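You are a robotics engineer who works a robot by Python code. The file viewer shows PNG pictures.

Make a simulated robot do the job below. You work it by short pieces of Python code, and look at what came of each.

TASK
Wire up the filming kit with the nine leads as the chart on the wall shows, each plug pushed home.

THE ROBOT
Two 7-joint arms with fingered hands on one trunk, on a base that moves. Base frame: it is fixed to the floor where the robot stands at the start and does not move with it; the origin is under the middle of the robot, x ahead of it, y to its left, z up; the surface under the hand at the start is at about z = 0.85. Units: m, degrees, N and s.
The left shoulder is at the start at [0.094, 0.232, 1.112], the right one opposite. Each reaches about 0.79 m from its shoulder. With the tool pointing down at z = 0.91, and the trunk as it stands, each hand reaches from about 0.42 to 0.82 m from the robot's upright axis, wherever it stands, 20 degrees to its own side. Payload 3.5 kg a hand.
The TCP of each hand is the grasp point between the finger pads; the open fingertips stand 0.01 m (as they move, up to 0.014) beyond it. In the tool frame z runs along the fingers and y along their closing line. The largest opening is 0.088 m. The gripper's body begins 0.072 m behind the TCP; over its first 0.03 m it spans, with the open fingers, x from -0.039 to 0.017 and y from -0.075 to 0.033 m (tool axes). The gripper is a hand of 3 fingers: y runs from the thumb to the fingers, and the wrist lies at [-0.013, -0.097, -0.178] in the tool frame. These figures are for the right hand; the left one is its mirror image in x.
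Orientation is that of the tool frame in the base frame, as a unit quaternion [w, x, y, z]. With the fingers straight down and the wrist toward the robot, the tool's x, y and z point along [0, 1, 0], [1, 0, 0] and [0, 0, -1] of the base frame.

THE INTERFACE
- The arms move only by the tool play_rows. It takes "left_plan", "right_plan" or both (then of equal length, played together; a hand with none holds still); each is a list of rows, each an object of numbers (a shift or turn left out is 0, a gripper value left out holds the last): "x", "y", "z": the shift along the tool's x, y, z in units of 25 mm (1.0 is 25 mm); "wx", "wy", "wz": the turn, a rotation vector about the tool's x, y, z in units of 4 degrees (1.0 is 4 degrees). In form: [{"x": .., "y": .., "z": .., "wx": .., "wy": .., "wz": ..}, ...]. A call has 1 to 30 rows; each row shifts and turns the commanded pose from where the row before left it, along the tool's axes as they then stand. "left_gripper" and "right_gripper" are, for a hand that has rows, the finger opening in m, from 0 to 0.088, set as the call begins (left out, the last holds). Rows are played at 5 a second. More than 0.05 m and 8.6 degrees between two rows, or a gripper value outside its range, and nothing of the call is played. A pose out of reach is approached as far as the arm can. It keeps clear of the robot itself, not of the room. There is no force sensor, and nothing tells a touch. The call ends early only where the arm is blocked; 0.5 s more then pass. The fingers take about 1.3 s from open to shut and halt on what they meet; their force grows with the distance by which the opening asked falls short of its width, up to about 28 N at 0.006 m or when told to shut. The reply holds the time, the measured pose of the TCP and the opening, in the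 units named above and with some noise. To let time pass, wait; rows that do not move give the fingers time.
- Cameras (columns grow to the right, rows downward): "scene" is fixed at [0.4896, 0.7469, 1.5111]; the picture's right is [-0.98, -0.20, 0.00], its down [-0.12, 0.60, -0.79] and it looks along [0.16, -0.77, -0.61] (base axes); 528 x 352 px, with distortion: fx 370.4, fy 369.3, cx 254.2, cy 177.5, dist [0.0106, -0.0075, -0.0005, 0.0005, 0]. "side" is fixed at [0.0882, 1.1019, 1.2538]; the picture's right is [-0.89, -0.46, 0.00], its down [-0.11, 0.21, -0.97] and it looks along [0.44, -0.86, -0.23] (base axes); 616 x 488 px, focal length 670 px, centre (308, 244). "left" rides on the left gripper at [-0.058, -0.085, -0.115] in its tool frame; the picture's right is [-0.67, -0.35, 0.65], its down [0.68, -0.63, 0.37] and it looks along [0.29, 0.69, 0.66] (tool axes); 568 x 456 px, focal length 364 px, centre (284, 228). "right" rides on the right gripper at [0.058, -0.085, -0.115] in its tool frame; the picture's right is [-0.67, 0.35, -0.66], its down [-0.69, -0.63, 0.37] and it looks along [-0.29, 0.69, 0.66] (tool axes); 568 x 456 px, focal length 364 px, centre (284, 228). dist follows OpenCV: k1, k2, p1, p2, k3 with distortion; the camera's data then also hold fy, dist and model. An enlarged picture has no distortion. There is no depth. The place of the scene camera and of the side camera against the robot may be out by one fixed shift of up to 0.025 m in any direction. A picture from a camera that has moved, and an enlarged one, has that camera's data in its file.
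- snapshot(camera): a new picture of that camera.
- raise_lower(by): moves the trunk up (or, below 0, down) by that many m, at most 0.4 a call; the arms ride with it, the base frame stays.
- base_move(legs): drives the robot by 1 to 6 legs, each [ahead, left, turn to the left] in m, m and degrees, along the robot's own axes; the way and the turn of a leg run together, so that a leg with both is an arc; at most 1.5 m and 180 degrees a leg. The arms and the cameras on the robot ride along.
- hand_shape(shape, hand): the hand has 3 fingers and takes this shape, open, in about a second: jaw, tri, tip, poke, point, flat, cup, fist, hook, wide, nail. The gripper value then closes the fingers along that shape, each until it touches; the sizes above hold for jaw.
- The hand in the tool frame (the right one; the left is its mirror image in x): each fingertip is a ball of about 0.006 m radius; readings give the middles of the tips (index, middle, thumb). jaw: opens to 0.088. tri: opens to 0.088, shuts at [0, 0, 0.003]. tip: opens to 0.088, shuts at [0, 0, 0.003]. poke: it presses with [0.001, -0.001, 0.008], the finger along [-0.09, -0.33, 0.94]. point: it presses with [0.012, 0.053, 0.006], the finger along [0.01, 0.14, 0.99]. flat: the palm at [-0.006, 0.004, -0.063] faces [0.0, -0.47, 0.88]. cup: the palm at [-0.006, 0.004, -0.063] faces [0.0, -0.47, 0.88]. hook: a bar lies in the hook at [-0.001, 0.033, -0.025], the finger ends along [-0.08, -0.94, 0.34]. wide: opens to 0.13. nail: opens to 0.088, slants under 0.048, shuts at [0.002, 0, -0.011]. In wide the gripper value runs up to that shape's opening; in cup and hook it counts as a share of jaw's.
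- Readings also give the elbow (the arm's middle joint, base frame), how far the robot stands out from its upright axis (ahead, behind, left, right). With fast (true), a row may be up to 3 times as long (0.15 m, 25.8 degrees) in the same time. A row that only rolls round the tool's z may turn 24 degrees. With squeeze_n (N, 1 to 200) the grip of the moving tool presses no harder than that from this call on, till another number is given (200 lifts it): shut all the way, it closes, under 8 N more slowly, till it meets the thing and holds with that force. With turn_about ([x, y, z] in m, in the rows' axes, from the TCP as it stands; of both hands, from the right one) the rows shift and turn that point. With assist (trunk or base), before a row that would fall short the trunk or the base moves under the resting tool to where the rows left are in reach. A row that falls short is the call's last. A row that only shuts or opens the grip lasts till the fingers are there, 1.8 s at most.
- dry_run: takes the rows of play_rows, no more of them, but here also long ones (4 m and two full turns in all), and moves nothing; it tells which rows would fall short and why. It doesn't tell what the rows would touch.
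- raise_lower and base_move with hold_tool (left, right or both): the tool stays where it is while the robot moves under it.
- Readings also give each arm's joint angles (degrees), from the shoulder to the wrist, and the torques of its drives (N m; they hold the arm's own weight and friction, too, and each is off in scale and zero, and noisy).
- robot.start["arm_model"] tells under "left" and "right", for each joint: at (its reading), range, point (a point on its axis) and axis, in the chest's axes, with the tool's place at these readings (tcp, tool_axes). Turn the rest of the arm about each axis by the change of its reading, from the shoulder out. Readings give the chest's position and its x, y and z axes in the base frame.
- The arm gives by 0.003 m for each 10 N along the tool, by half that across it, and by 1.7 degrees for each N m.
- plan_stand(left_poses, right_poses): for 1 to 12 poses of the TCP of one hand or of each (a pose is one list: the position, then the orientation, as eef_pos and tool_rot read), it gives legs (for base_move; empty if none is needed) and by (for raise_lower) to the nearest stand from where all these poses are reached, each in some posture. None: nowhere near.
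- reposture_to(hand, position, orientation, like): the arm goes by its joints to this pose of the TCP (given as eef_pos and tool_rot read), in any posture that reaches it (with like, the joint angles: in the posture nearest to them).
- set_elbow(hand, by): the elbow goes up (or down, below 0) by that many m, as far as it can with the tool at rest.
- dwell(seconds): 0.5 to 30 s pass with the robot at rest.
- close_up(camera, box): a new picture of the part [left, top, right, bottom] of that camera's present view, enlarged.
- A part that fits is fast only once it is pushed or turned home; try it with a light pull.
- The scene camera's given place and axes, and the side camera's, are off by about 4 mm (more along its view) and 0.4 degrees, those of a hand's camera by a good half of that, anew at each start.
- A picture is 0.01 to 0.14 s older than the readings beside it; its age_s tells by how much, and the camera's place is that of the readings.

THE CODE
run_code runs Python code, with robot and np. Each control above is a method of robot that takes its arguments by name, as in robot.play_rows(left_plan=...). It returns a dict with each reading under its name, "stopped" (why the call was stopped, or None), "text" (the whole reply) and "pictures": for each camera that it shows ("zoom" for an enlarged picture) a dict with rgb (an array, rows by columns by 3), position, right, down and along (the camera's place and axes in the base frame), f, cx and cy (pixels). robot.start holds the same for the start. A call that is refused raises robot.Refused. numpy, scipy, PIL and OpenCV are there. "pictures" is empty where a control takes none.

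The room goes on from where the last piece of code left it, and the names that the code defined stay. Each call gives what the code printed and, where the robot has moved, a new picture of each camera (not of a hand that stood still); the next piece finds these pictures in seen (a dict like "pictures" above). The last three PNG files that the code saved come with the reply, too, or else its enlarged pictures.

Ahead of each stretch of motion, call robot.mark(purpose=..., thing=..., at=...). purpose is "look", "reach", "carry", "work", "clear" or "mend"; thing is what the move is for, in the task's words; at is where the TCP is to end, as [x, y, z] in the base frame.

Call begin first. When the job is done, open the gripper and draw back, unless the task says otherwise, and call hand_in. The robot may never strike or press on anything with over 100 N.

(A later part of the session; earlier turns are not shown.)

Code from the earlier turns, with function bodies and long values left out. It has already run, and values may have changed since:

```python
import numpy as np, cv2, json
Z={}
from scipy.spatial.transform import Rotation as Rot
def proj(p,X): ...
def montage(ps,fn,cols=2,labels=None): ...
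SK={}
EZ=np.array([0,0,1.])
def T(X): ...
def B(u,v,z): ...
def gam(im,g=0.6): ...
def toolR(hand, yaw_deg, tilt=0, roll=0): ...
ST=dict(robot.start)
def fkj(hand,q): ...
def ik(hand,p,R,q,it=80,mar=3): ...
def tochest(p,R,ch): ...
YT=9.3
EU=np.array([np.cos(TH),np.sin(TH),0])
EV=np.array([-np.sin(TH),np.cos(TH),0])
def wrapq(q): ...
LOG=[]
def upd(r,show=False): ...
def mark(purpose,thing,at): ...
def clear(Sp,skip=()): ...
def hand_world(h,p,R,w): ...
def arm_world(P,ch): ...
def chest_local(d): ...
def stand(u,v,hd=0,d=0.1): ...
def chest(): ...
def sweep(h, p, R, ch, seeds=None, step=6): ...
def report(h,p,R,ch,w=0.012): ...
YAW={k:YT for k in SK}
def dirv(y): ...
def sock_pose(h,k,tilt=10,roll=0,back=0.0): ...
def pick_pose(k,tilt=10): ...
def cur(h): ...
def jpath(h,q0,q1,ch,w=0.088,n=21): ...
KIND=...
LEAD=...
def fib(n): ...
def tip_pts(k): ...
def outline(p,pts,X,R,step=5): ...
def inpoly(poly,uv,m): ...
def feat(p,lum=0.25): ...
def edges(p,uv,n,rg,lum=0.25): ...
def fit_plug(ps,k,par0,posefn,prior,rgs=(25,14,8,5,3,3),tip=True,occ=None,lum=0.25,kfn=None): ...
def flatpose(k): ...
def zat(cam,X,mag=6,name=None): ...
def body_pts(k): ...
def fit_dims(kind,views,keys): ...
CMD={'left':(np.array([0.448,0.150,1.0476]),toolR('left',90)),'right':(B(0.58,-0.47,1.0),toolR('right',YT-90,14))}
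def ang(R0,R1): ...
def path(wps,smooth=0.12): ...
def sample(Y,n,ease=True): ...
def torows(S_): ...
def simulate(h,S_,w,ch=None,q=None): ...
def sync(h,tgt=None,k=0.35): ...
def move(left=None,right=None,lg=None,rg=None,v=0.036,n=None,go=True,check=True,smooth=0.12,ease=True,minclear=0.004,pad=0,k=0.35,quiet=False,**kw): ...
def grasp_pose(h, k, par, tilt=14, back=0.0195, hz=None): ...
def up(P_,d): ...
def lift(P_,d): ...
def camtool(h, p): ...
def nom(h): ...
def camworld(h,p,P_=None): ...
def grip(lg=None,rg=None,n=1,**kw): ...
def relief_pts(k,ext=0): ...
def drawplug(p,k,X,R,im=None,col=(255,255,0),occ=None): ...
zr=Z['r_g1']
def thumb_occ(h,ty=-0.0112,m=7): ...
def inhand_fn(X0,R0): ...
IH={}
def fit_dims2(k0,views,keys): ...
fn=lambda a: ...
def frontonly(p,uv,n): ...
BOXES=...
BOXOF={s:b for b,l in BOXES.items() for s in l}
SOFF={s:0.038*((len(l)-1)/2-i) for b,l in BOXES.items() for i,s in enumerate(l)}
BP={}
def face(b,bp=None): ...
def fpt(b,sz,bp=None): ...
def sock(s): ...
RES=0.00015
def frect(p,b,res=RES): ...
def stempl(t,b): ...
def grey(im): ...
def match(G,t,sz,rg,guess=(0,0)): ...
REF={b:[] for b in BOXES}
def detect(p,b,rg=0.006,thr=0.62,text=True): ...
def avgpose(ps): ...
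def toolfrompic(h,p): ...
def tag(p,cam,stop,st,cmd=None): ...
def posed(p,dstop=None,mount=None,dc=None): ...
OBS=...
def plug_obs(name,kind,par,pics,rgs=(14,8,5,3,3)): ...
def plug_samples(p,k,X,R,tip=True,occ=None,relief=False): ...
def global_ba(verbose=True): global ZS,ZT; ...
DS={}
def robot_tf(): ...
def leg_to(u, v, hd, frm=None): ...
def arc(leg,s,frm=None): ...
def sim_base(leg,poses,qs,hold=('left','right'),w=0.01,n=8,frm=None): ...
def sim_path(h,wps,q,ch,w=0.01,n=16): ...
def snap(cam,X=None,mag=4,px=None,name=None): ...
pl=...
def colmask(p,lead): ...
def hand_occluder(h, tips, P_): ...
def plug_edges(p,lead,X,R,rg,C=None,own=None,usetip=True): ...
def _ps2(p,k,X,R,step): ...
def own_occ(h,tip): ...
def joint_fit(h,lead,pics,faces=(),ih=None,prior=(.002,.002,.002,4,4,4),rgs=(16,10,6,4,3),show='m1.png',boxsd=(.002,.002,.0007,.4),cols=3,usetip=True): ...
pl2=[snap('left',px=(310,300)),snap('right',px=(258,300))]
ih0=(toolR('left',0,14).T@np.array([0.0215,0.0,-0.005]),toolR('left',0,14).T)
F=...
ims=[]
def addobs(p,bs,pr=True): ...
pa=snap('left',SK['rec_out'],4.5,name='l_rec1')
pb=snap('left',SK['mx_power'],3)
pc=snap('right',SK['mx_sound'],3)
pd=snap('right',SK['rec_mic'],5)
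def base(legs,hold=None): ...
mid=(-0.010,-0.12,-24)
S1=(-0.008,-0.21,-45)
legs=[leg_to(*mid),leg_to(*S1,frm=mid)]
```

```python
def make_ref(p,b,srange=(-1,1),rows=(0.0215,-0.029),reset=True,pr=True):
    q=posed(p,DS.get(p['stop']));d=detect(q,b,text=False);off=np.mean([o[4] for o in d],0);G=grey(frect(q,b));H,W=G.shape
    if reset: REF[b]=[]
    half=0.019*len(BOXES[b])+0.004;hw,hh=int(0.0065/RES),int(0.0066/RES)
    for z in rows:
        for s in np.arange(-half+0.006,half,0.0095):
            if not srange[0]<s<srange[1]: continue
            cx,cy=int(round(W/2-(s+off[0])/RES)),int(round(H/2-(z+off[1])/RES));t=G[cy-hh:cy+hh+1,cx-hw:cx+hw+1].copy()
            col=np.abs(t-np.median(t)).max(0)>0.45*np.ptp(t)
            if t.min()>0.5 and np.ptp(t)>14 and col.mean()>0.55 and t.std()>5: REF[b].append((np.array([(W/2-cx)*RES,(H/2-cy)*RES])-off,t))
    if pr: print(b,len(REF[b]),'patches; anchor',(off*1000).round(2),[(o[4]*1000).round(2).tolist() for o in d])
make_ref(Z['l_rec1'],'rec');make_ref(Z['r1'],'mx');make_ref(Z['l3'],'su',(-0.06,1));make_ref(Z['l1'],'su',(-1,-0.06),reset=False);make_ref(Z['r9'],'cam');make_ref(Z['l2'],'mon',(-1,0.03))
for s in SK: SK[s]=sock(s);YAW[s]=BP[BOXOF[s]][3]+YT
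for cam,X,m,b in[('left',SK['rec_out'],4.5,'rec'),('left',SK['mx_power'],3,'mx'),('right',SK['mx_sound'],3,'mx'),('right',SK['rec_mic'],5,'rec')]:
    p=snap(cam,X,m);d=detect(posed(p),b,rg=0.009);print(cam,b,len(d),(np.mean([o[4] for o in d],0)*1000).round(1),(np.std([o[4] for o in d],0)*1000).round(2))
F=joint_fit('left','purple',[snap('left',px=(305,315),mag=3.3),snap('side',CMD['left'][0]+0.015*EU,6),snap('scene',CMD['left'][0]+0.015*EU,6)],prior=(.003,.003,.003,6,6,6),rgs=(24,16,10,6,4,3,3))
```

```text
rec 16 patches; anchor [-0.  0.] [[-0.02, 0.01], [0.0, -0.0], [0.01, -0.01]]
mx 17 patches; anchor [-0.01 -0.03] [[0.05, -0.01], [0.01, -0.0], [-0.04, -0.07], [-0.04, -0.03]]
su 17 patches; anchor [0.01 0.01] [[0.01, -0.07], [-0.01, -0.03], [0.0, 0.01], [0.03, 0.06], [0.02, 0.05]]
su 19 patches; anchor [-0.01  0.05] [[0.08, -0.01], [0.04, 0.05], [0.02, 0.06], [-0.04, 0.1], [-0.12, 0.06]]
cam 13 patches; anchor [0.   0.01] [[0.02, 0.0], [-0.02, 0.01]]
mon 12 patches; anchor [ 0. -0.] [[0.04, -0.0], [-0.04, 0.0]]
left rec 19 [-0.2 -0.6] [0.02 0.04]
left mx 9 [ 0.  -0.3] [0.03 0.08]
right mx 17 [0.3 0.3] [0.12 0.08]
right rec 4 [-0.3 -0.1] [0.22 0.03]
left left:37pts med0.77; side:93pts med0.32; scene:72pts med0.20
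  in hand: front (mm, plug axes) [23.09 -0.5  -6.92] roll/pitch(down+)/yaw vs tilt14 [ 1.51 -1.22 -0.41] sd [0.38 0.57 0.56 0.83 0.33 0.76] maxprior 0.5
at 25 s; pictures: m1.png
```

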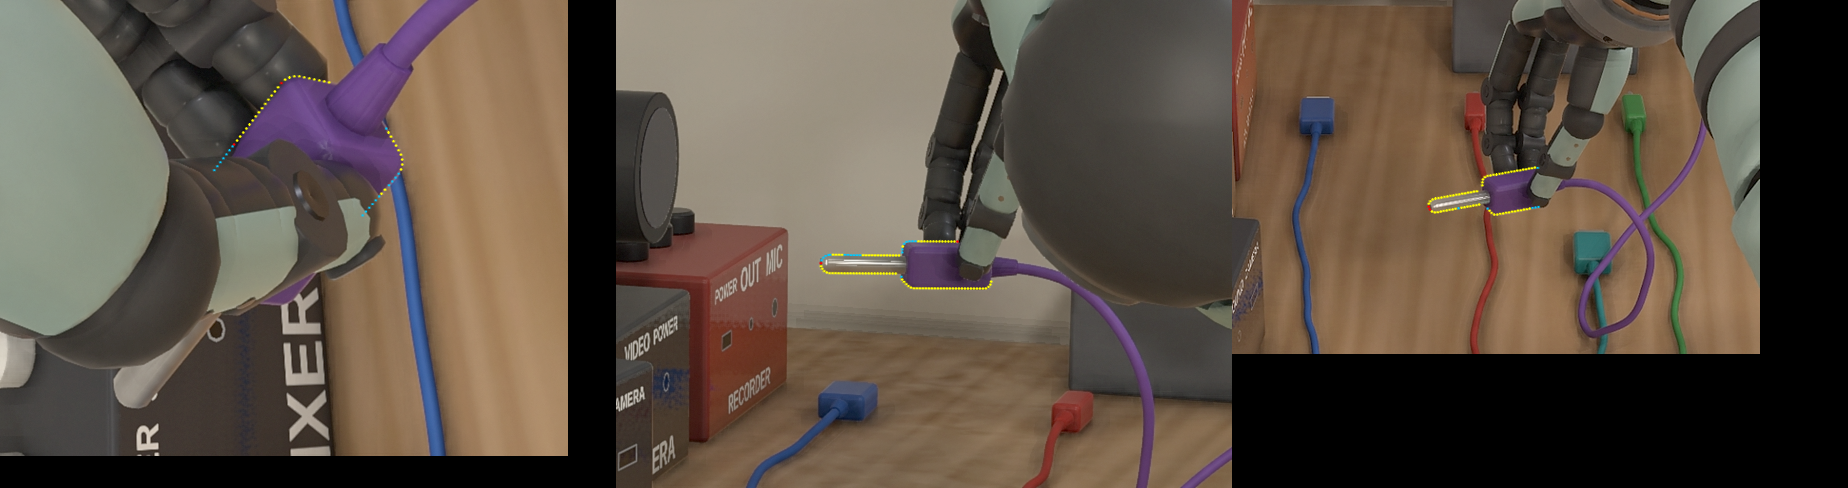

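```python
IH['left']=F['ih']
TPH={'right':np.array([(212,330),(212,268),(236,240),(298,228),(333,207),(354,228),(476,228),(490,120),(600,-50),(1200,-50),(1200,400),(680,455),(560,492),(500,480),(440,440),(385,425),(330,392),(270,388)],float)}
TPH['left']=np.array([(192,318),(194,258),(222,222),(278,206),(318,186),(350,208),(446,208),(470,110),(580,-50),(1200,-50),(1200,380),(640,420),(560,452),(510,456),(456,436),(398,400),(330,380),(256,356)],float)
TREF={'right':[-0.0003,-0.0112,0.0025],'left':[-0.0002,-0.0114,0.002]}
def own_occ(h,tip):
    def occ(p,uv,n):
        zt=camtool('right',zr);tp=np.array(tip)*[-1 if h=='left' else 1,1,1];P_=TPH[h]
        d=proj(zt,tp)-proj(zt,TREF[h]);w=np.clip((520-P_[:,0])/250,0,1)[:,None]
        Q=(P_+d*w-[zr['cx'],zr['cy']])/zr['f']*[1 if h=='right' else -1,1]*p['f']+[p['cx'],p['cy']]
        return ~inpoly(Q,uv,6*p['f']/1456)
    return occ
def plug_target(s,gap,roll=0,bp=None):
    # body front 'gap' before the face
    b=BOXOF[s];c,n,l=face(b,bp);X=fpt(b,[SOFF[s],0],bp)-gap*n;return X,np.c_[n,l,EZ]@Rot.from_euler('x',roll,degrees=True).as_matrix()
def tool_for(h,XR,ih=None):
    Xi,Ri=ih or IH[h];R=XR[1]@Ri.T;return XR[0]-R@Xi,R
def both_clear(left=None,right=None,smooth=0.12,n=16):
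    ch=chest();S_={};out=[]
    for h,w in(('left',left),('right',right)):
        q=np.array(ST[h+'_joint angles']);S_[h]=[]
        for p,R in (sample(path([CMD[h]]+list(w),smooth)[0],n) if w else [CMD[h]]*(n+1)):
            q,e,P=ik(h,*tochest(p,R,ch),q,mar=1);S_[h].append(np.r_[hand_world(h,p,R,ST[h+'_width']),arm_world(P,ch)])
    for i,(a,b) in enumerate(zip(S_['left'],S_['right'])): out.append((round(float((np.linalg.norm(a[:,None,:3]-b[None,:,:3],axis=2)-a[:,3:]-b[None,:,3]).min()),3),i))
    return min(out)
pre=tool_for('left',plug_target('rec_mic',0.0295+0.007,-6));pre2=tool_for('left',plug_target('rec_mic',0.0295+0.03,-6))
wL=[(B(.62,-.52,.95),toolR('left',YT+5,14,-4)),lift(pre2,0.006),pre];wR=[(B(.425,-.615,.96),toolR('right',YT-25,14,-15))]
print('arms apart',both_clear(wL,wR))
mark('carry','purple lead',pre[0])
r=move(left=wL,right=wR,pad=2)
if r:
    pl=[snap('left',px=(300,325),mag=3.2),snap('side',SK['rec_mic']-0.03*EU,6),snap('scene',SK['rec_mic']-0.03*EU,6)];pw=snap('left',px=(250,330),mag=1.6)
    F=joint_fit('left','purple',pl,[(pl[0],'rec'),(pw,'rec'),(pl[1],'rec')],cols=2)
```

```text
arms apart (0.086, 7)
left: hand (0.0376, 'mic', 18, 11) arm (0.0589, 'lens', 12, 13) joint margin (17, 4, 0) ikerr 0.0000 end [100.  56. -52.  62. 103. -70.  -0.] sw -106
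right: hand (0.0869, 'mic', 0, 13) arm (0.0233, 'sidewall', 5, 13) joint margin (22, 5, 12) ikerr 0.0002 end [126.  39. -71.  72. 142. -95. -24.] sw 82
13 rows; ['every row is in reach']
left at [ 0.6846 -0.6225  0.8974] err mm [-0.7 -3.7 -0.3] deg 0.12 w 0.0079 q [99.3, 55.6, -51.1, 63.0, 101.9, -70.6, 0.2] elbow [ 0.5457 -0.2432  0.9861]
right at [ 0.422  -0.6199  0.9594] err mm [-3.  -4.9 -0.6] deg 0.04 w 0.0075 q [124.6, 39.4, -69.0, 73.4, 141.1, -96.2, -23.4] elbow [ 0.1007 -0.7068  1.083 ]
left left:69pts med0.33; side:53pts med0.59; scene:48pts med0.16; left/rec:1f rms1.36; left/rec:8f rms0.24; side/rec:14f rms0.19
  in hand: front (mm, plug axes) [23.33  0.86 -4.7 ] roll/pitch(down+)/yaw vs tilt14 [-1.21 -2.25  0.04] sd [0.23 0.23 0.27 1.15 0.25 0.21] maxprior 1.0
at 30 s; pictures: scene, right, left, side, m1.png
```

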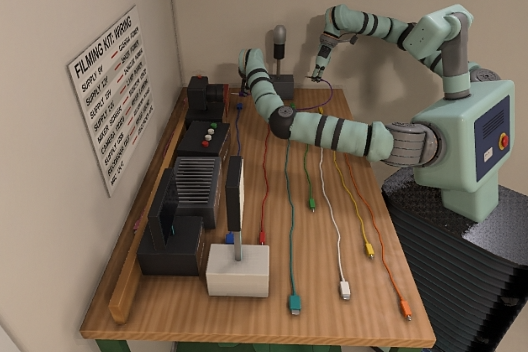

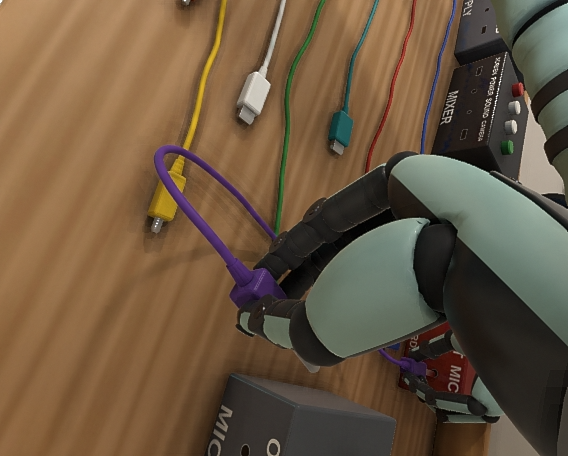

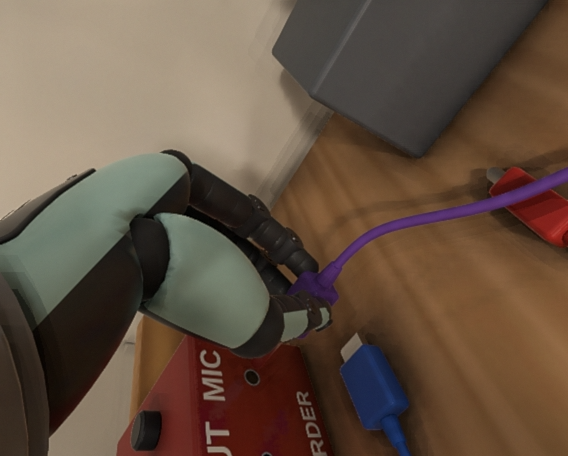

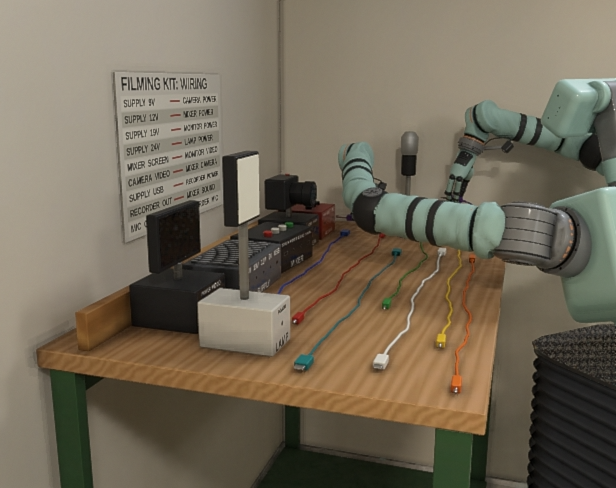

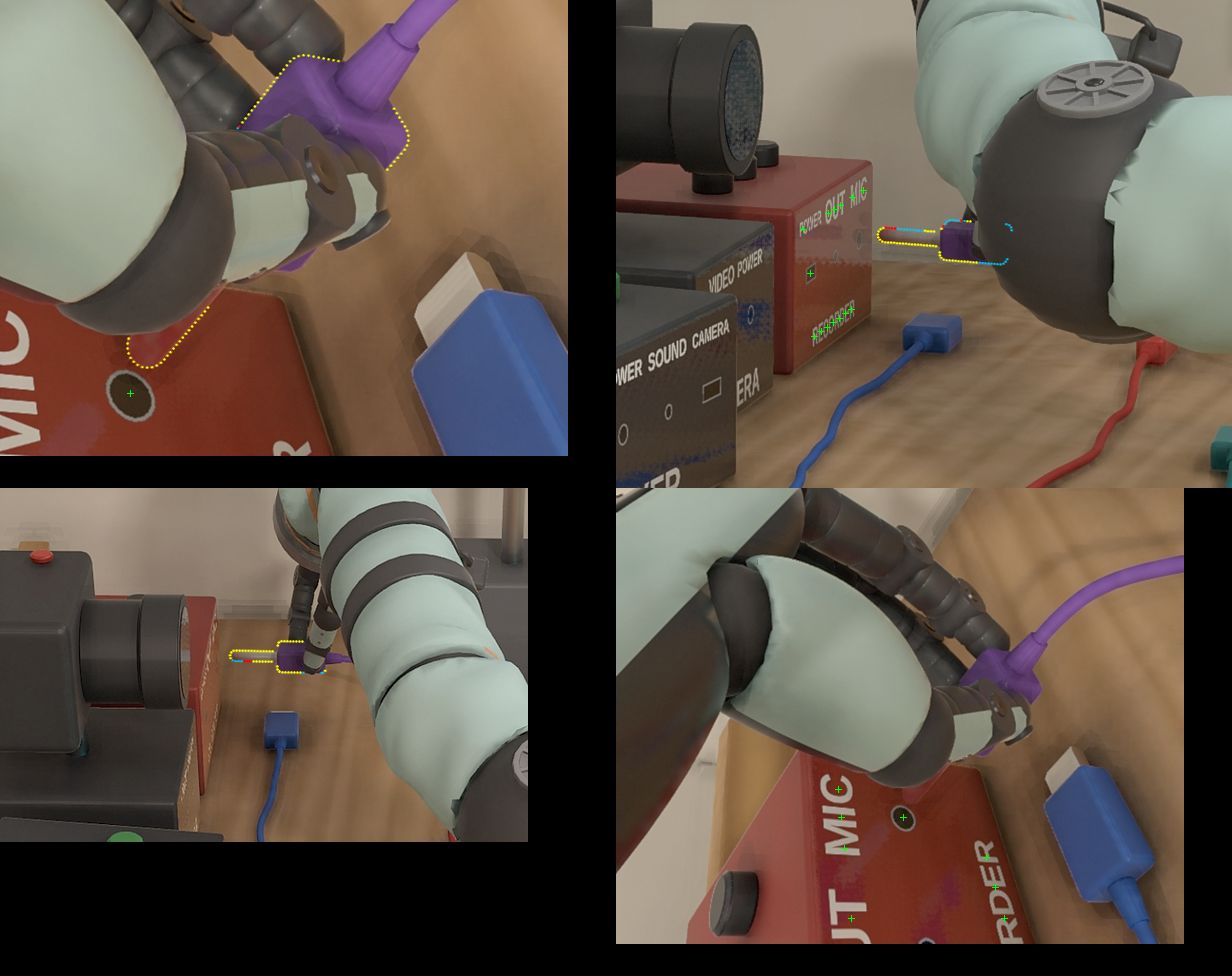

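```python
def offset(F,s,pr=True):
    k=KIND[LEAD[F['lead']]];b=BOXOF[s]
    def g(z):
        ds,_,tp,(X,R),bp=F['un'](z);X0,R0=plug_target(s,0,0,bp.get(b));d=R0.T@R[:,0]
        return np.r_[R0.T@(X+R[:,0]*k['tl']-X0)*1000,np.degrees([np.arctan2(d[1],d[0]),np.arcsin(d[2]),np.arcsin((R0.T@R[:,1])[2])])]
    o=g(F['z']);J=np.array([(g(F['z']+1e-3*e)-o)/1e-3 for e in np.eye(len(F['z']))]).T;sd=np.sqrt(np.diag(J@F['cov']@J.T))
    if pr: print(f'  tip vs {s}: depth {o[0]:.2f} left {o[1]:.2f} up {o[2]:.2f} mm | yaw {o[3]:.1f} pitch-up {o[4]:.1f} roll {o[5]:.1f} | sd {sd.round(2)}')
    return o
def cmd_for(F,XR):
    # the commanded pose that brings the plug to XR, by the same shift as the measured tool needs
    h=F['h'];p,R=tool_for(h,XR,F['ih']);p0,R0=F['tool'];c,Rc=F['cmd'];return c+(p-p0),R@R0.T@Rc
F['cmd']=CMD['left'];offset(F,'rec_mic')
pr_=snap('right',SK['rec_mic']-0.03*EU,6)
F=joint_fit('left','purple',pl+[pr_],[(pw,'rec'),(pl[1],'rec'),(pr_,'rec')],ih=F['ih'],cols=2,rgs=(10,6,4,3,3));F['cmd']=CMD['left'];offset(F,'rec_mic');print(F['bp'],BP['rec'])
```

```text
tip vs rec_mic: depth -8.79 left -0.27 up 3.27 mm | yaw 0.6 pitch-up 1.0 roll -8.7 | sd [0.25 0.2  0.17 0.32 0.24 1.15]
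left left:68pts med0.57; side:52pts med0.50; scene:48pts med0.19; right:50pts med0.80; left/rec:8f rms0.37; side/rec:14f rms0.21; right/rec:4f rms0.32
  in hand: front (mm, plug axes) [23.63  0.56 -5.03] roll/pitch(down+)/yaw vs tilt14 [ 1.92 -2.56  0.15] sd [0.17 0.16 0.21 0.77 0.16 0.14] maxprior 1.0
  tip vs rec_mic: depth -8.29 left -0.77 up 3.03 mm | yaw 0.7 pitch-up 1.3 roll -5.5 | sd [0.2  0.1  0.12 0.21 0.16 0.77]
{'rec': array([ 0.7443, -0.5825,  0.8903,  0.3667])} [ 0.7445 -0.5817  0.8904  0.4284]
at 30 s; pictures: m1.png
```

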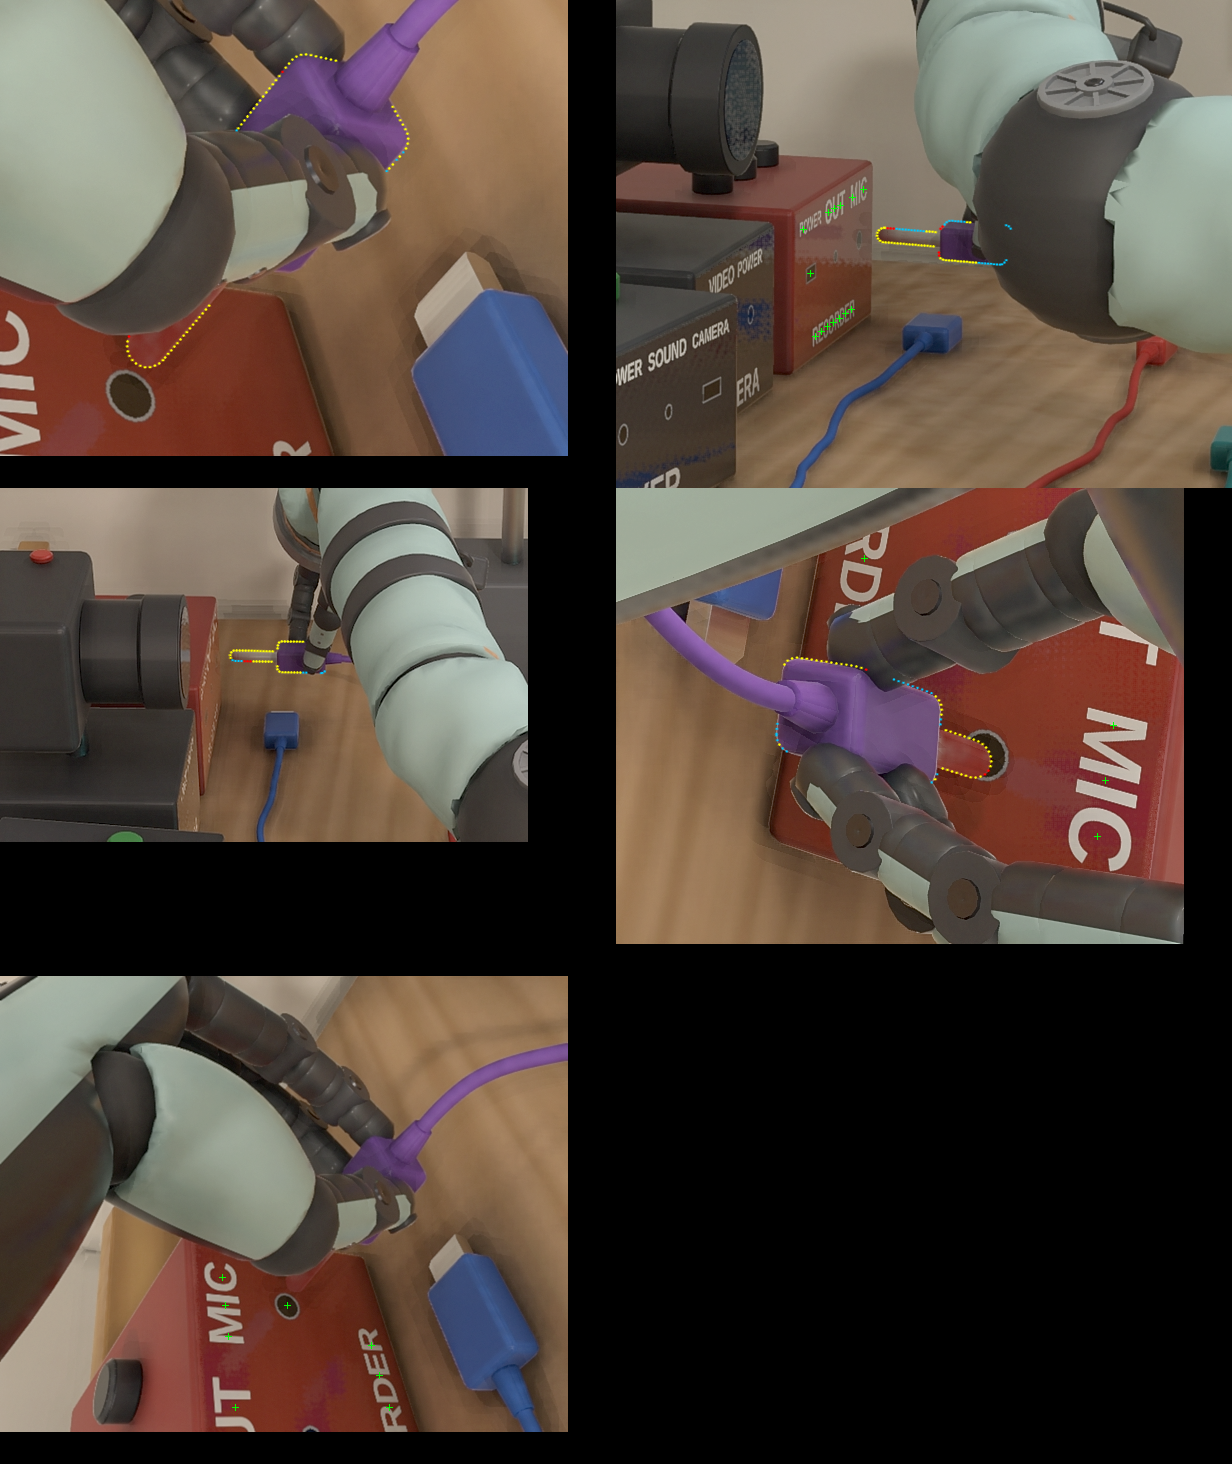

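```python
def seq(h,poses,**kw):
    # play these commanded poses one per row
    r=upd(robot.play_rows(**{h+'_plan':torows([CMD[h]]+list(poses))},**kw));CMD[h]=poses[-1];p,R=cur(h)
    print(h,'reading minus command mm',(T(p-CMD[h][0])*1000).round(1),'deg',round(ang(R,CMD[h][1]),2),'w',ST[h+'_width'],'torques',ST[h+'_joint torques']);return r
IH['left']=F['ih'];tl=0.0295;print(ST['left_joint torques'])
mark('work','purple lead',tool_for('left',plug_target('rec_mic',0,-6))[0])
r=seq('left',[cmd_for(F,plug_target('rec_mic',g,-5.5,F['bp']['rec'])) for g in(tl+.006,tl+.004,tl+.002,tl,tl-.003,tl-.006,tl-.010,tl-.010)])
F0=F
def look_rec():
    pl=[snap('left',px=(300,325),mag=3.2),snap('side',SK['rec_mic']-0.03*EU,6),snap('scene',SK['rec_mic']-0.03*EU,6),snap('right',SK['rec_mic']-0.02*EU,6)];pw=snap('left',px=(250,330),mag=1.6)
    return pl,[(pw,'rec'),(pl[1],'rec'),(pl[3],'rec')]
pl,fc=look_rec();F=joint_fit('left','purple',pl,fc,cols=3,rgs=(14,10,6,4,3),usetip=False);F['cmd']=CMD['left'];offset(F,'rec_mic');print(F['bp'])
```

```text
[14.41, 4.85, 4.48, 1.24, -0.05, 0.4, 0.02]
left reading minus command mm [-2.1 -1.   0.7] deg 0.05 w 0.0079 torques [15.37, 4.59, 4.2, 1.1, -0.03, 0.4, 0.04]
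left left:42pts med0.88; side:30pts med0.33; scene:20pts med0.22; right:21pts med0.35; left/rec:7f rms0.53; side/rec:14f rms0.20; right/rec:3f rms0.18
  in hand: front (mm, plug axes) [23.02  0.49 -4.78] roll/pitch(down+)/yaw vs tilt14 [ 1.52 -4.21 -0.07] sd [0.18 0.31 0.28 0.94 0.5  0.52] maxprior 0.8
  tip vs rec_mic: depth 7.79 left 0.64 up 0.73 mm | yaw -0.0 pitch-up 1.7 roll -5.9 | sd [0.21 0.49 0.38 0.54 0.5  0.93]
{'rec': array([ 0.7447, -0.5825,  0.8905,  0.4234])}
at 31 s; pictures: scene, left, side, m1.png
```

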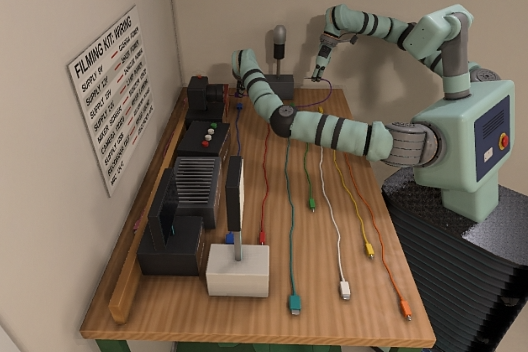

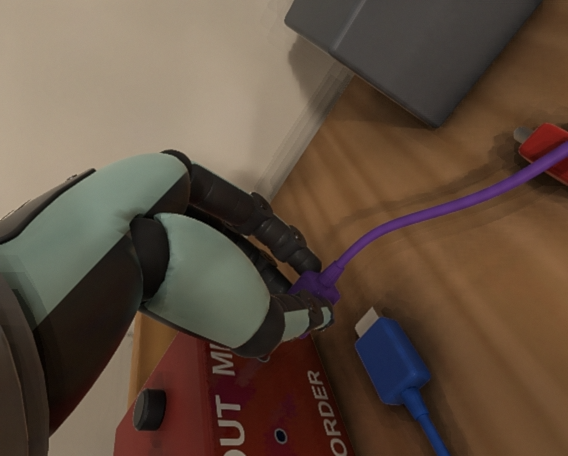

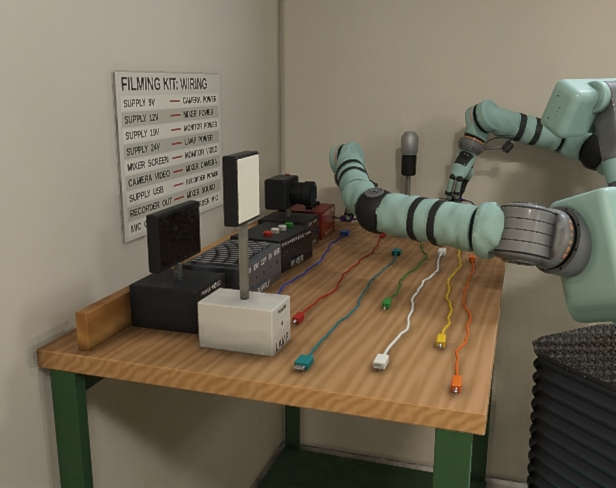

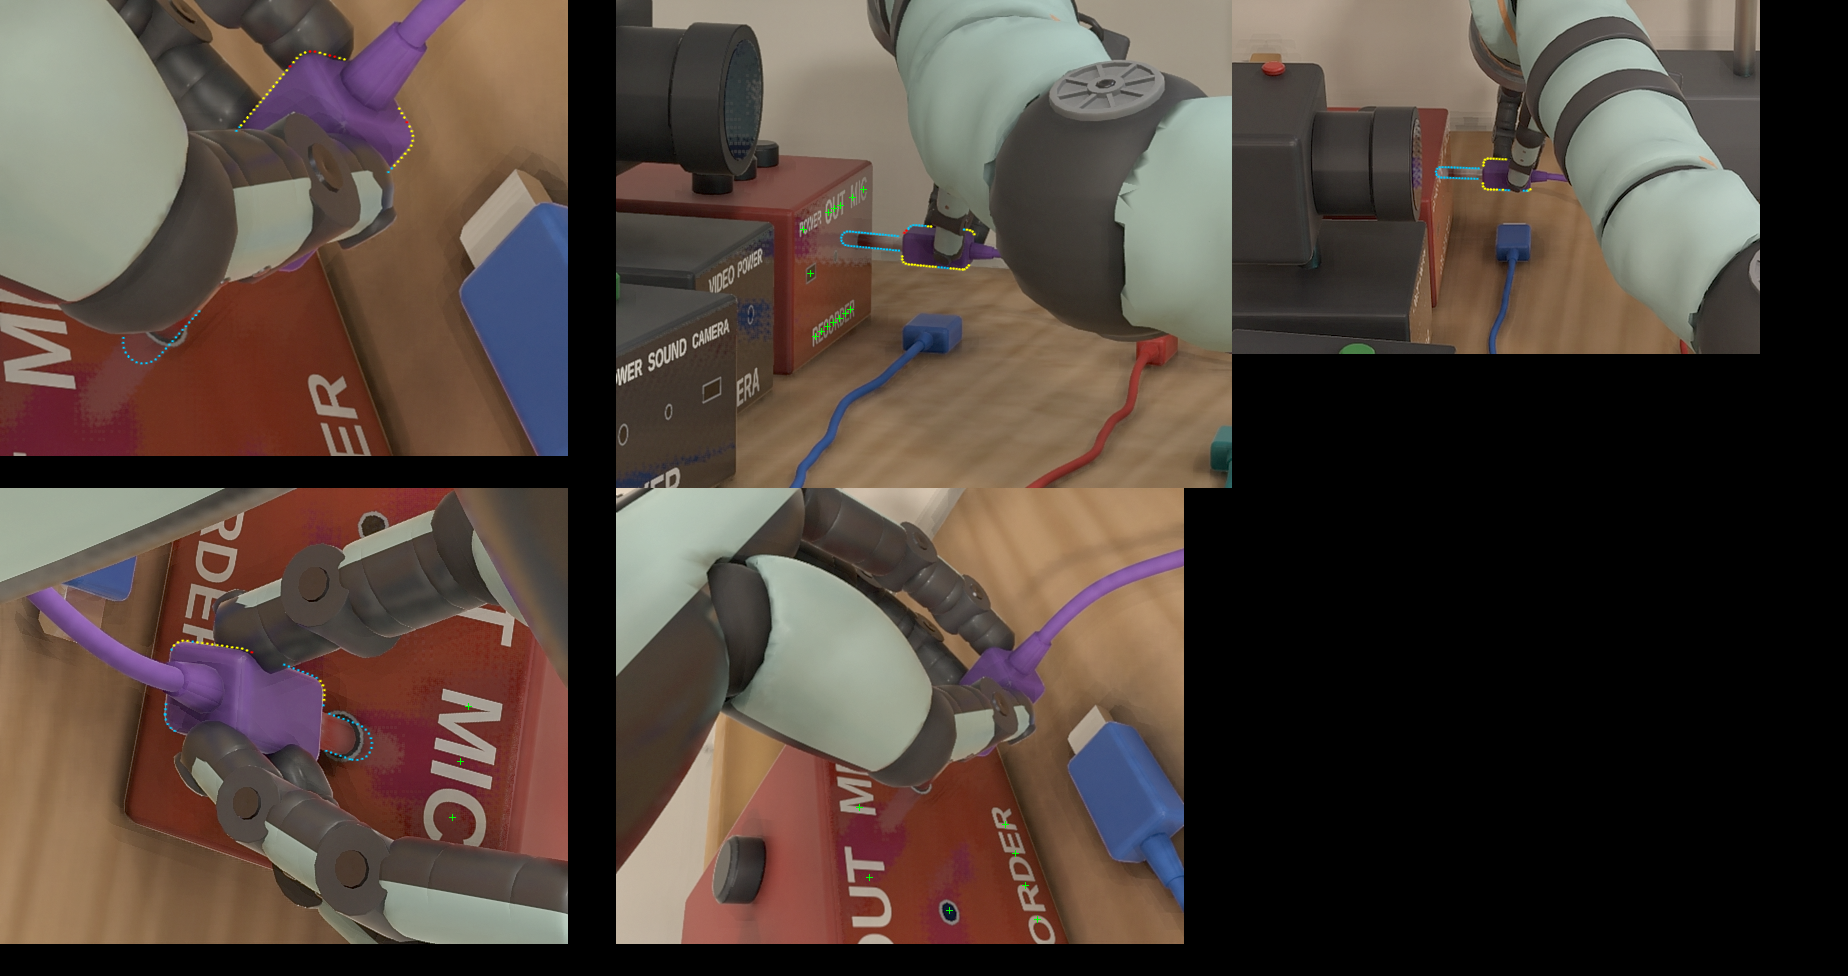

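```python
def force(h,t0):
    J=fkj(h,ST[h+'_joint angles'])[2];dt=np.array(ST[h+'_joint torques'])-t0;w=np.array([1,1,1,1,4,4,4.])
    f=np.linalg.lstsq((J[:3].T)*w[:,None],dt*w,rcond=None)[0];return T(chest()[1]@f).round(1)
t0_=np.array([14.41,4.85,4.48,1.24,-0.05,0.4,0.02])
r=seq('left',[cmd_for(F0,plug_target('rec_mic',g,-5.5,F0['bp']['rec'])) for g in(.016,.012,.008,.005,.002,0,-.002,-.003,-.003)]);print('force',force('left',t0_))
pl,fc=look_rec();F=joint_fit('left','purple',pl,fc,cols=3,rgs=(20,14,10,6,4,3),usetip=False,prior=(.003,.002,.002,4,4,4));F['cmd']=CMD['left'];offset(F,'rec_mic');print(F['bp'])
```

```text
left reading minus command mm [-5.5 -4.2  1.1] deg 0.18 w 0.0076 torques [14.28, 9.6, 2.8, -0.6, -1.35, 0.42, -0.22]
force [7.5 1.3 0.7]
left left:45pts med0.49; side:35pts med0.48; scene:14pts med0.37; right:22pts med0.16; left/rec:7f rms0.47; side/rec:11f rms0.23; right/rec:7f rms0.80
  in hand: front (mm, plug axes) [20.13  0.67 -6.28] roll/pitch(down+)/yaw vs tilt14 [ 2.44 -2.17  1.18] sd [0.15 0.28 0.25 0.74 0.41 0.47] maxprior 1.2
  tip vs rec_mic: depth 23.81 left 0.62 up 0.38 mm | yaw 0.5 pitch-up -0.4 roll -5.1 | sd [0.2  0.44 0.32 0.49 0.41 0.74]
{'rec': array([ 0.7455, -0.5841,  0.8901,  0.76  ])}
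at 34 s; pictures: scene, left, side, m1.png
```

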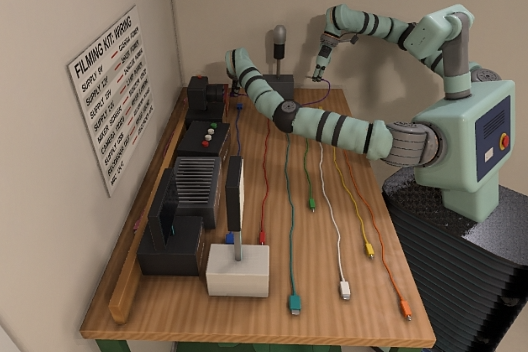

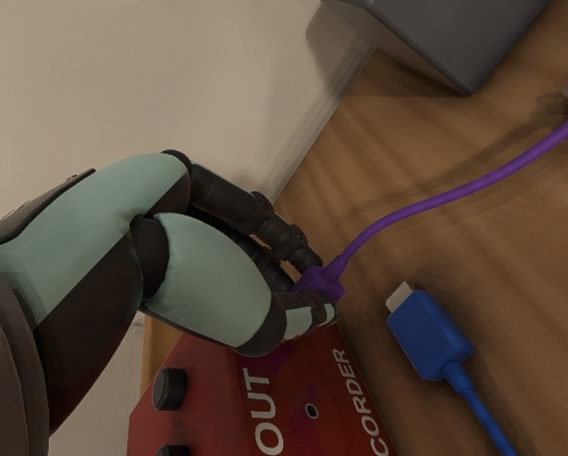

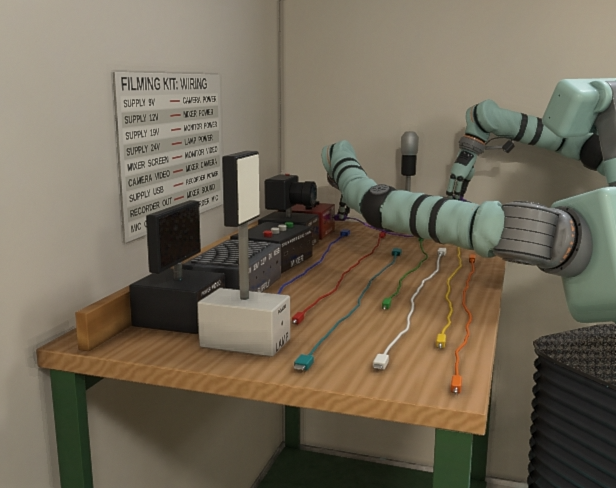

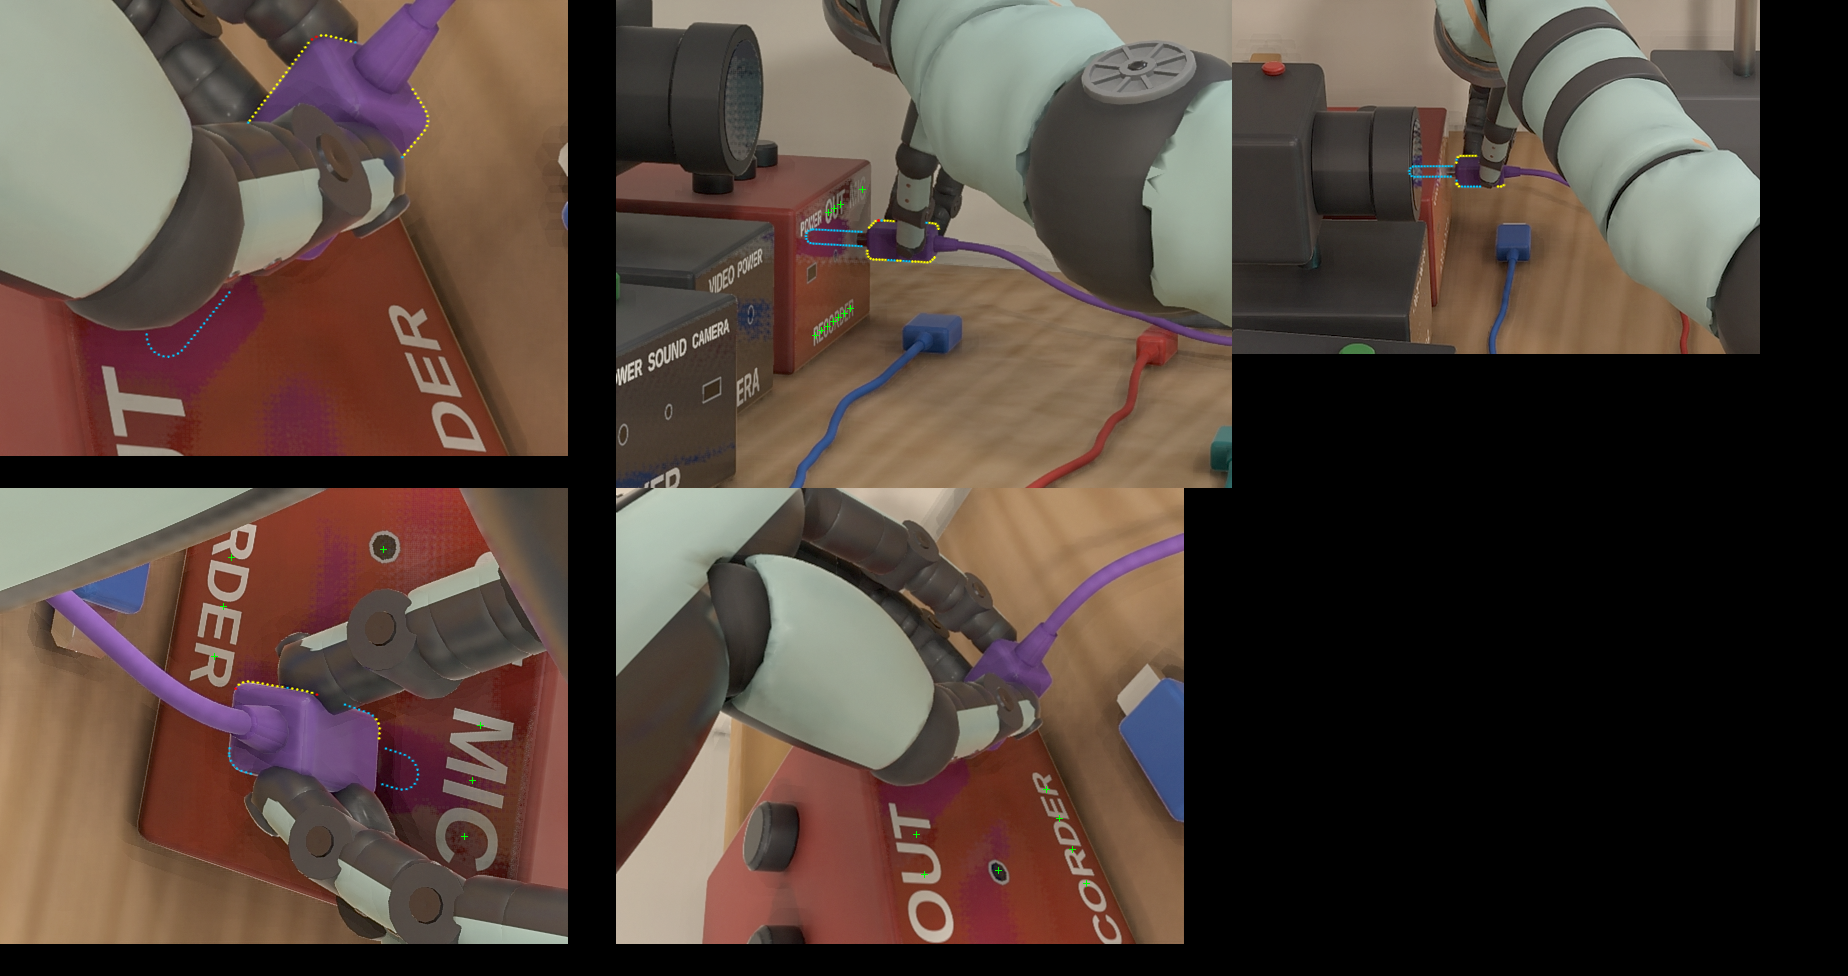

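```python
for l in LOG[-5:]:
    q=l['left_joint angles'];x,R,_,_=fkj('left',q);C=np.array(l['chest axes']).T
    print(l['clock'],l['robot x, y, heading'],l['chest position'],np.round(Rot.from_matrix(C).as_euler('ZYX',degrees=True),2),l['trunk travel left (down, up)'],T(l['left_eef_pos']),T(C@x+l['chest position']),T(l['right_eef_pos']),l['left_fingertips'])
print(T(CMD['left'][0]))
```

```text
18.8 [0.0014, 0.0014, 0.1] [0.086, -0.0038, 0.9794] [ 0.05 21.78  0.13] [-0.075, 0.38] [ 0.5798 -0.2803  0.9863] [ 0.5763 -0.2808  0.9899] [ 0.5186 -0.5108  0.9738] [[-0.0037, 0.0087, 0.0024], [0.0087, 0.0109, 0.0032], [0.0002, -0.0114, 0.0015]]
25.4 [0.0239, -0.2149, -36.3] [0.0945, -0.2635, 0.9768] [-36.46  22.    -0.11] [-0.074, 0.381] [ 0.5791 -0.2845  0.9865] [ 0.5771 -0.2822  0.9884] [ 0.5176 -0.5137  0.9757] [[-0.0037, 0.0087, 0.0024], [0.0087, 0.0109, 0.0032], [-0.0002, -0.0118, 0.0023]]
29.6 [0.0239, -0.2148, -36.3] [0.0934, -0.2616, 0.9811] [-36.42  21.8   -0.04] [-0.074, 0.381] [ 0.6846 -0.6225  0.8974] [ 0.6824 -0.6174  0.9034] [ 0.422  -0.6199  0.9594] [[-0.0049, 0.0088, 0.0035], [0.011, 0.0105, 0.0035], [0.0006, -0.0124, 0.0016]]
31.5 [0.0239, -0.2148, -36.3] [0.0933, -0.2613, 0.9811] [-36.43  21.79  -0.05] [-0.074, 0.381] [ 0.7014 -0.6196  0.8964] [ 0.6996 -0.6157  0.9005] [ 0.4227 -0.6187  0.9591] [[-0.006, 0.0089, 0.0037], [0.0109, 0.0098, 0.0023], [0.0006, -0.0124, 0.0016]]
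33.5 [0.0239, -0.2148, -36.3] [0.0917, -0.2629, 0.981] [-36.4   21.72   0.03] [-0.074, 0.381] [ 0.7205 -0.6226  0.8968] [ 0.7191 -0.6181  0.903 ] [ 0.4216 -0.6194  0.9598] [[-0.007, 0.009, 0.0022], [0.0094, 0.0099, 0.003], [-0.0017, -0.0122, 0.0022]]
[ 0.726  -0.6184  0.8957]
at 34 s; pictures: none, as the robot has not moved
```

```python
c0=CMD['left'];n_=face('rec')[1]
r=seq('left',[(c0[0]+n_*d+EV*d*0.15,c0[1]) for d in(.003,.006,.008,.008)]);print('force',force('left',t0_),T(cur('left')[0]))
BP['rec'][[0,1,3]]=F['bp']['rec'][[0,1,3]]
pl,fc=look_rec();F=joint_fit('left','purple',pl,fc,ih=F['ih'],cols=3,rgs=(20,14,10,6,4,3),usetip=False,prior=(.003,.002,.002,4,4,4));F['cmd']=CMD['left'];offset(F,'rec_mic');print(F['bp'])
```

```text
left reading minus command mm [-7.6 -4.1  1.3] deg 0.2 w 0.0076 torques [15.63, 11.39, 3.0, -2.29, -2.36, 1.04, -0.44]
force [15.  -1.4  2. ] [ 0.7264 -0.6212  0.897 ]
left left:40pts med0.56; side:31pts med0.67; scene:11pts med0.34; right:24pts med0.16; left/rec:9f rms0.36; side/rec:11f rms0.28; right/rec:7f rms0.82
  in hand: front (mm, plug axes) [19.13  0.87 -6.42] roll/pitch(down+)/yaw vs tilt14 [ 2.43 -2.06  0.82] sd [0.13 0.26 0.23 0.75 0.39 0.45] maxprior 1.0
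  tip vs rec_mic: depth 29.27 left 0.44 up 0.33 mm | yaw -0.1 pitch-up -0.5 roll -5.1 | sd [0.2  0.41 0.3  0.46 0.39 0.75]
{'rec': array([ 0.7447, -0.5837,  0.8903,  0.9387])}
at 35 s; pictures: scene, left, side, m1.png
```

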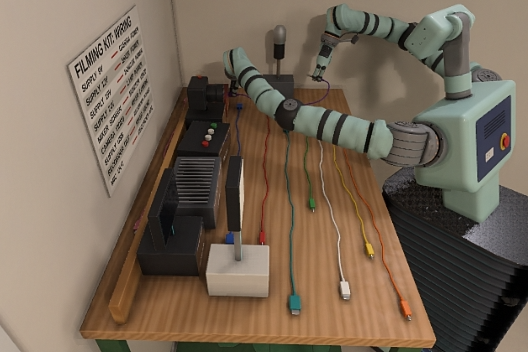

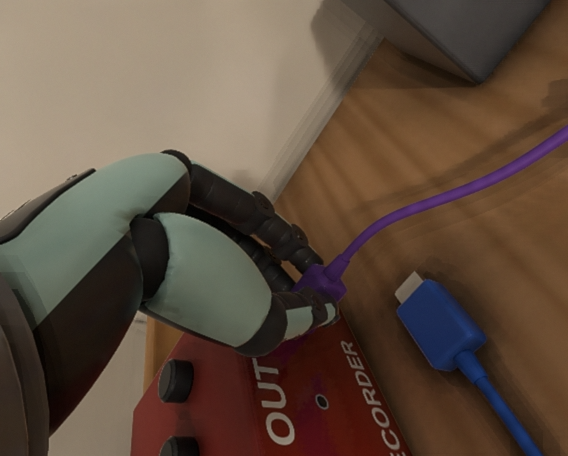

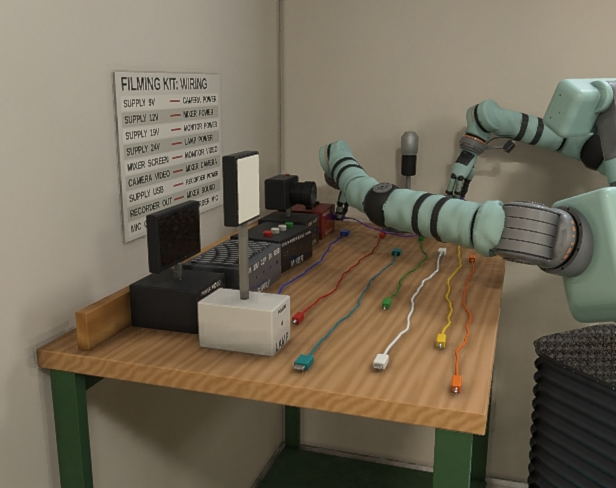

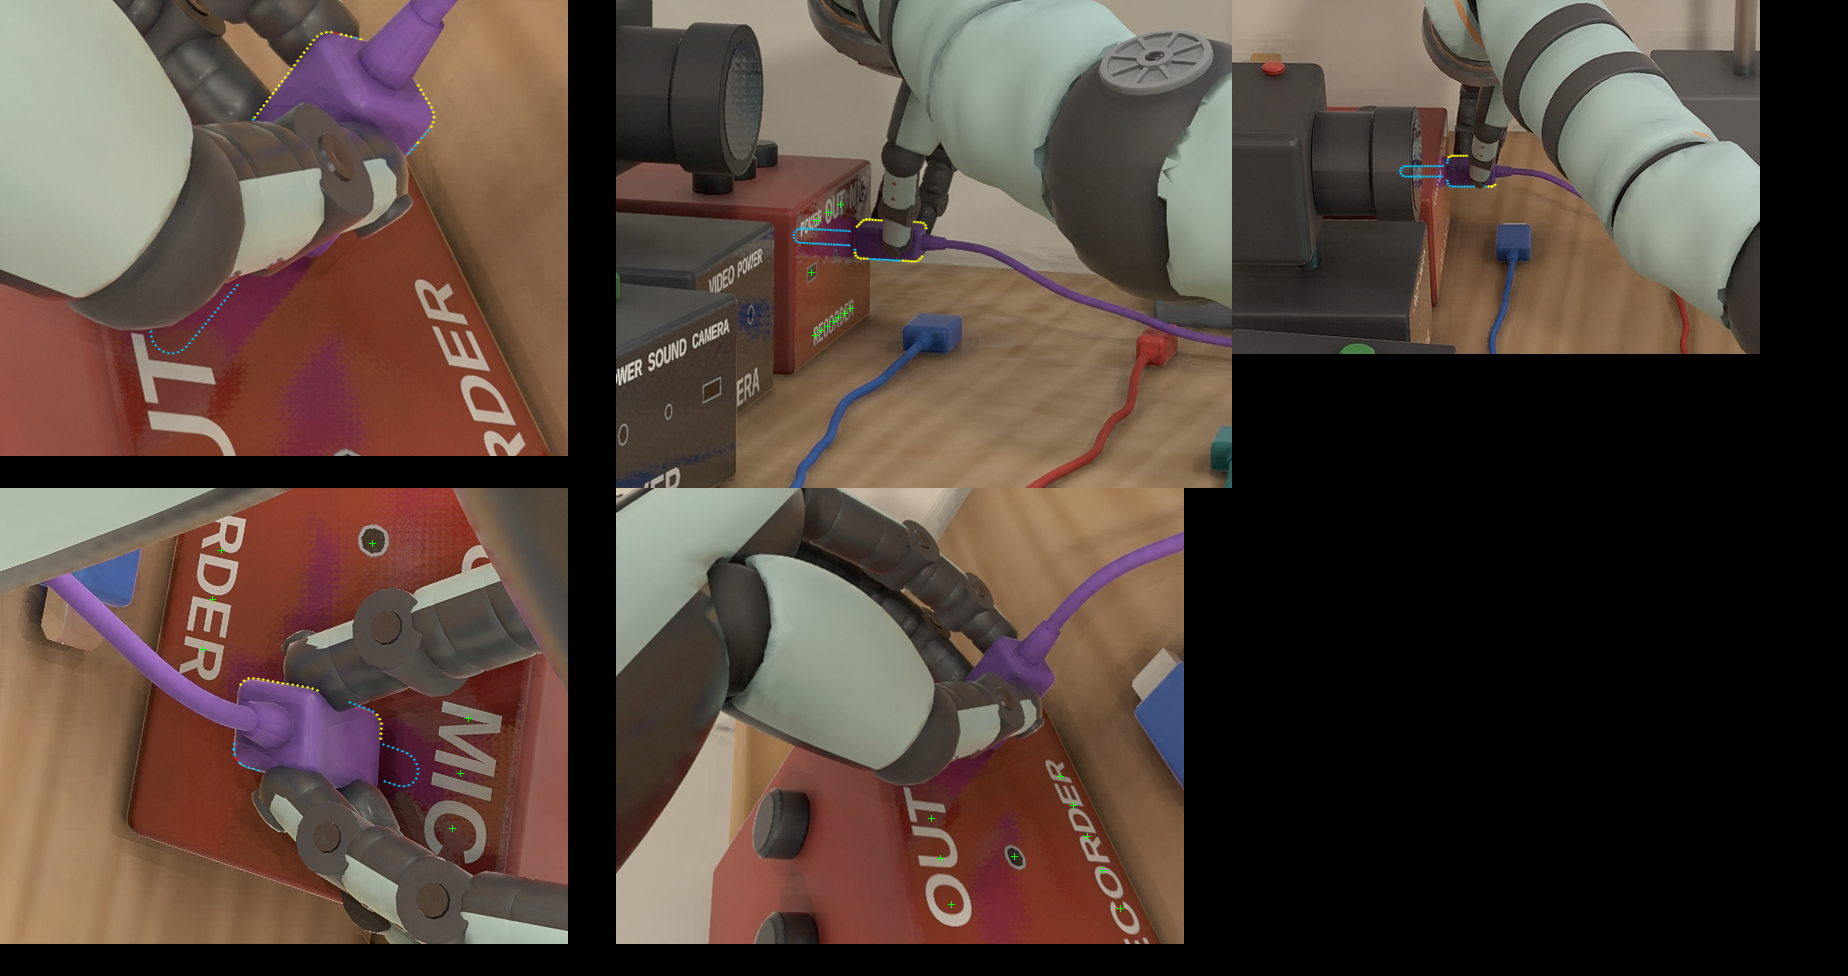

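```python
c0=CMD['left'];BP['rec'][[0,1,3]]=F['bp']['rec'][[0,1,3]]
r=seq('left',[(c0[0]-n_*d,c0[1]) for d in(.004,.008,.0115,.0115)]);print('force',force('left',t0_),T(cur('left')[0]))
pl,fc=look_rec();F=joint_fit('left','purple',pl,fc,cols=3,rgs=(20,14,10,6,4,3),usetip=False,prior=(.003,.002,.002,4,4,4));F['cmd']=CMD['left'];offset(F,'rec_mic');print(F['bp'])
```

```text
left reading minus command mm [ 1.1 -1.7  1. ] deg 0.44 w 0.0082 torques [14.36, 4.36, 3.35, 1.72, 0.59, -0.26, 0.03]
force [-5.5  4.5  0. ] [ 0.7236 -0.619   0.8967]
left left:39pts med0.50; side:23pts med0.56; scene:8pts med0.41; right:24pts med0.29; left/rec:9f rms0.36; side/rec:13f rms0.28; right/rec:7f rms0.84
  in hand: front (mm, plug axes) [22.83  0.17 -5.4 ] roll/pitch(down+)/yaw vs tilt14 [ 2.95 -2.16  0.1 ] sd [0.14 0.36 0.27 0.75 0.45 0.7 ] maxprior 0.9
  tip vs rec_mic: depth 29.22 left 1.51 up -0.01 mm | yaw -0.3 pitch-up -0.3 roll -4.7 | sd [0.19 0.66 0.35 0.7  0.44 0.75]
{'rec': array([ 0.7453, -0.5834,  0.8905,  0.9817])}
at 36 s; pictures: scene, left, side, m1.png
```

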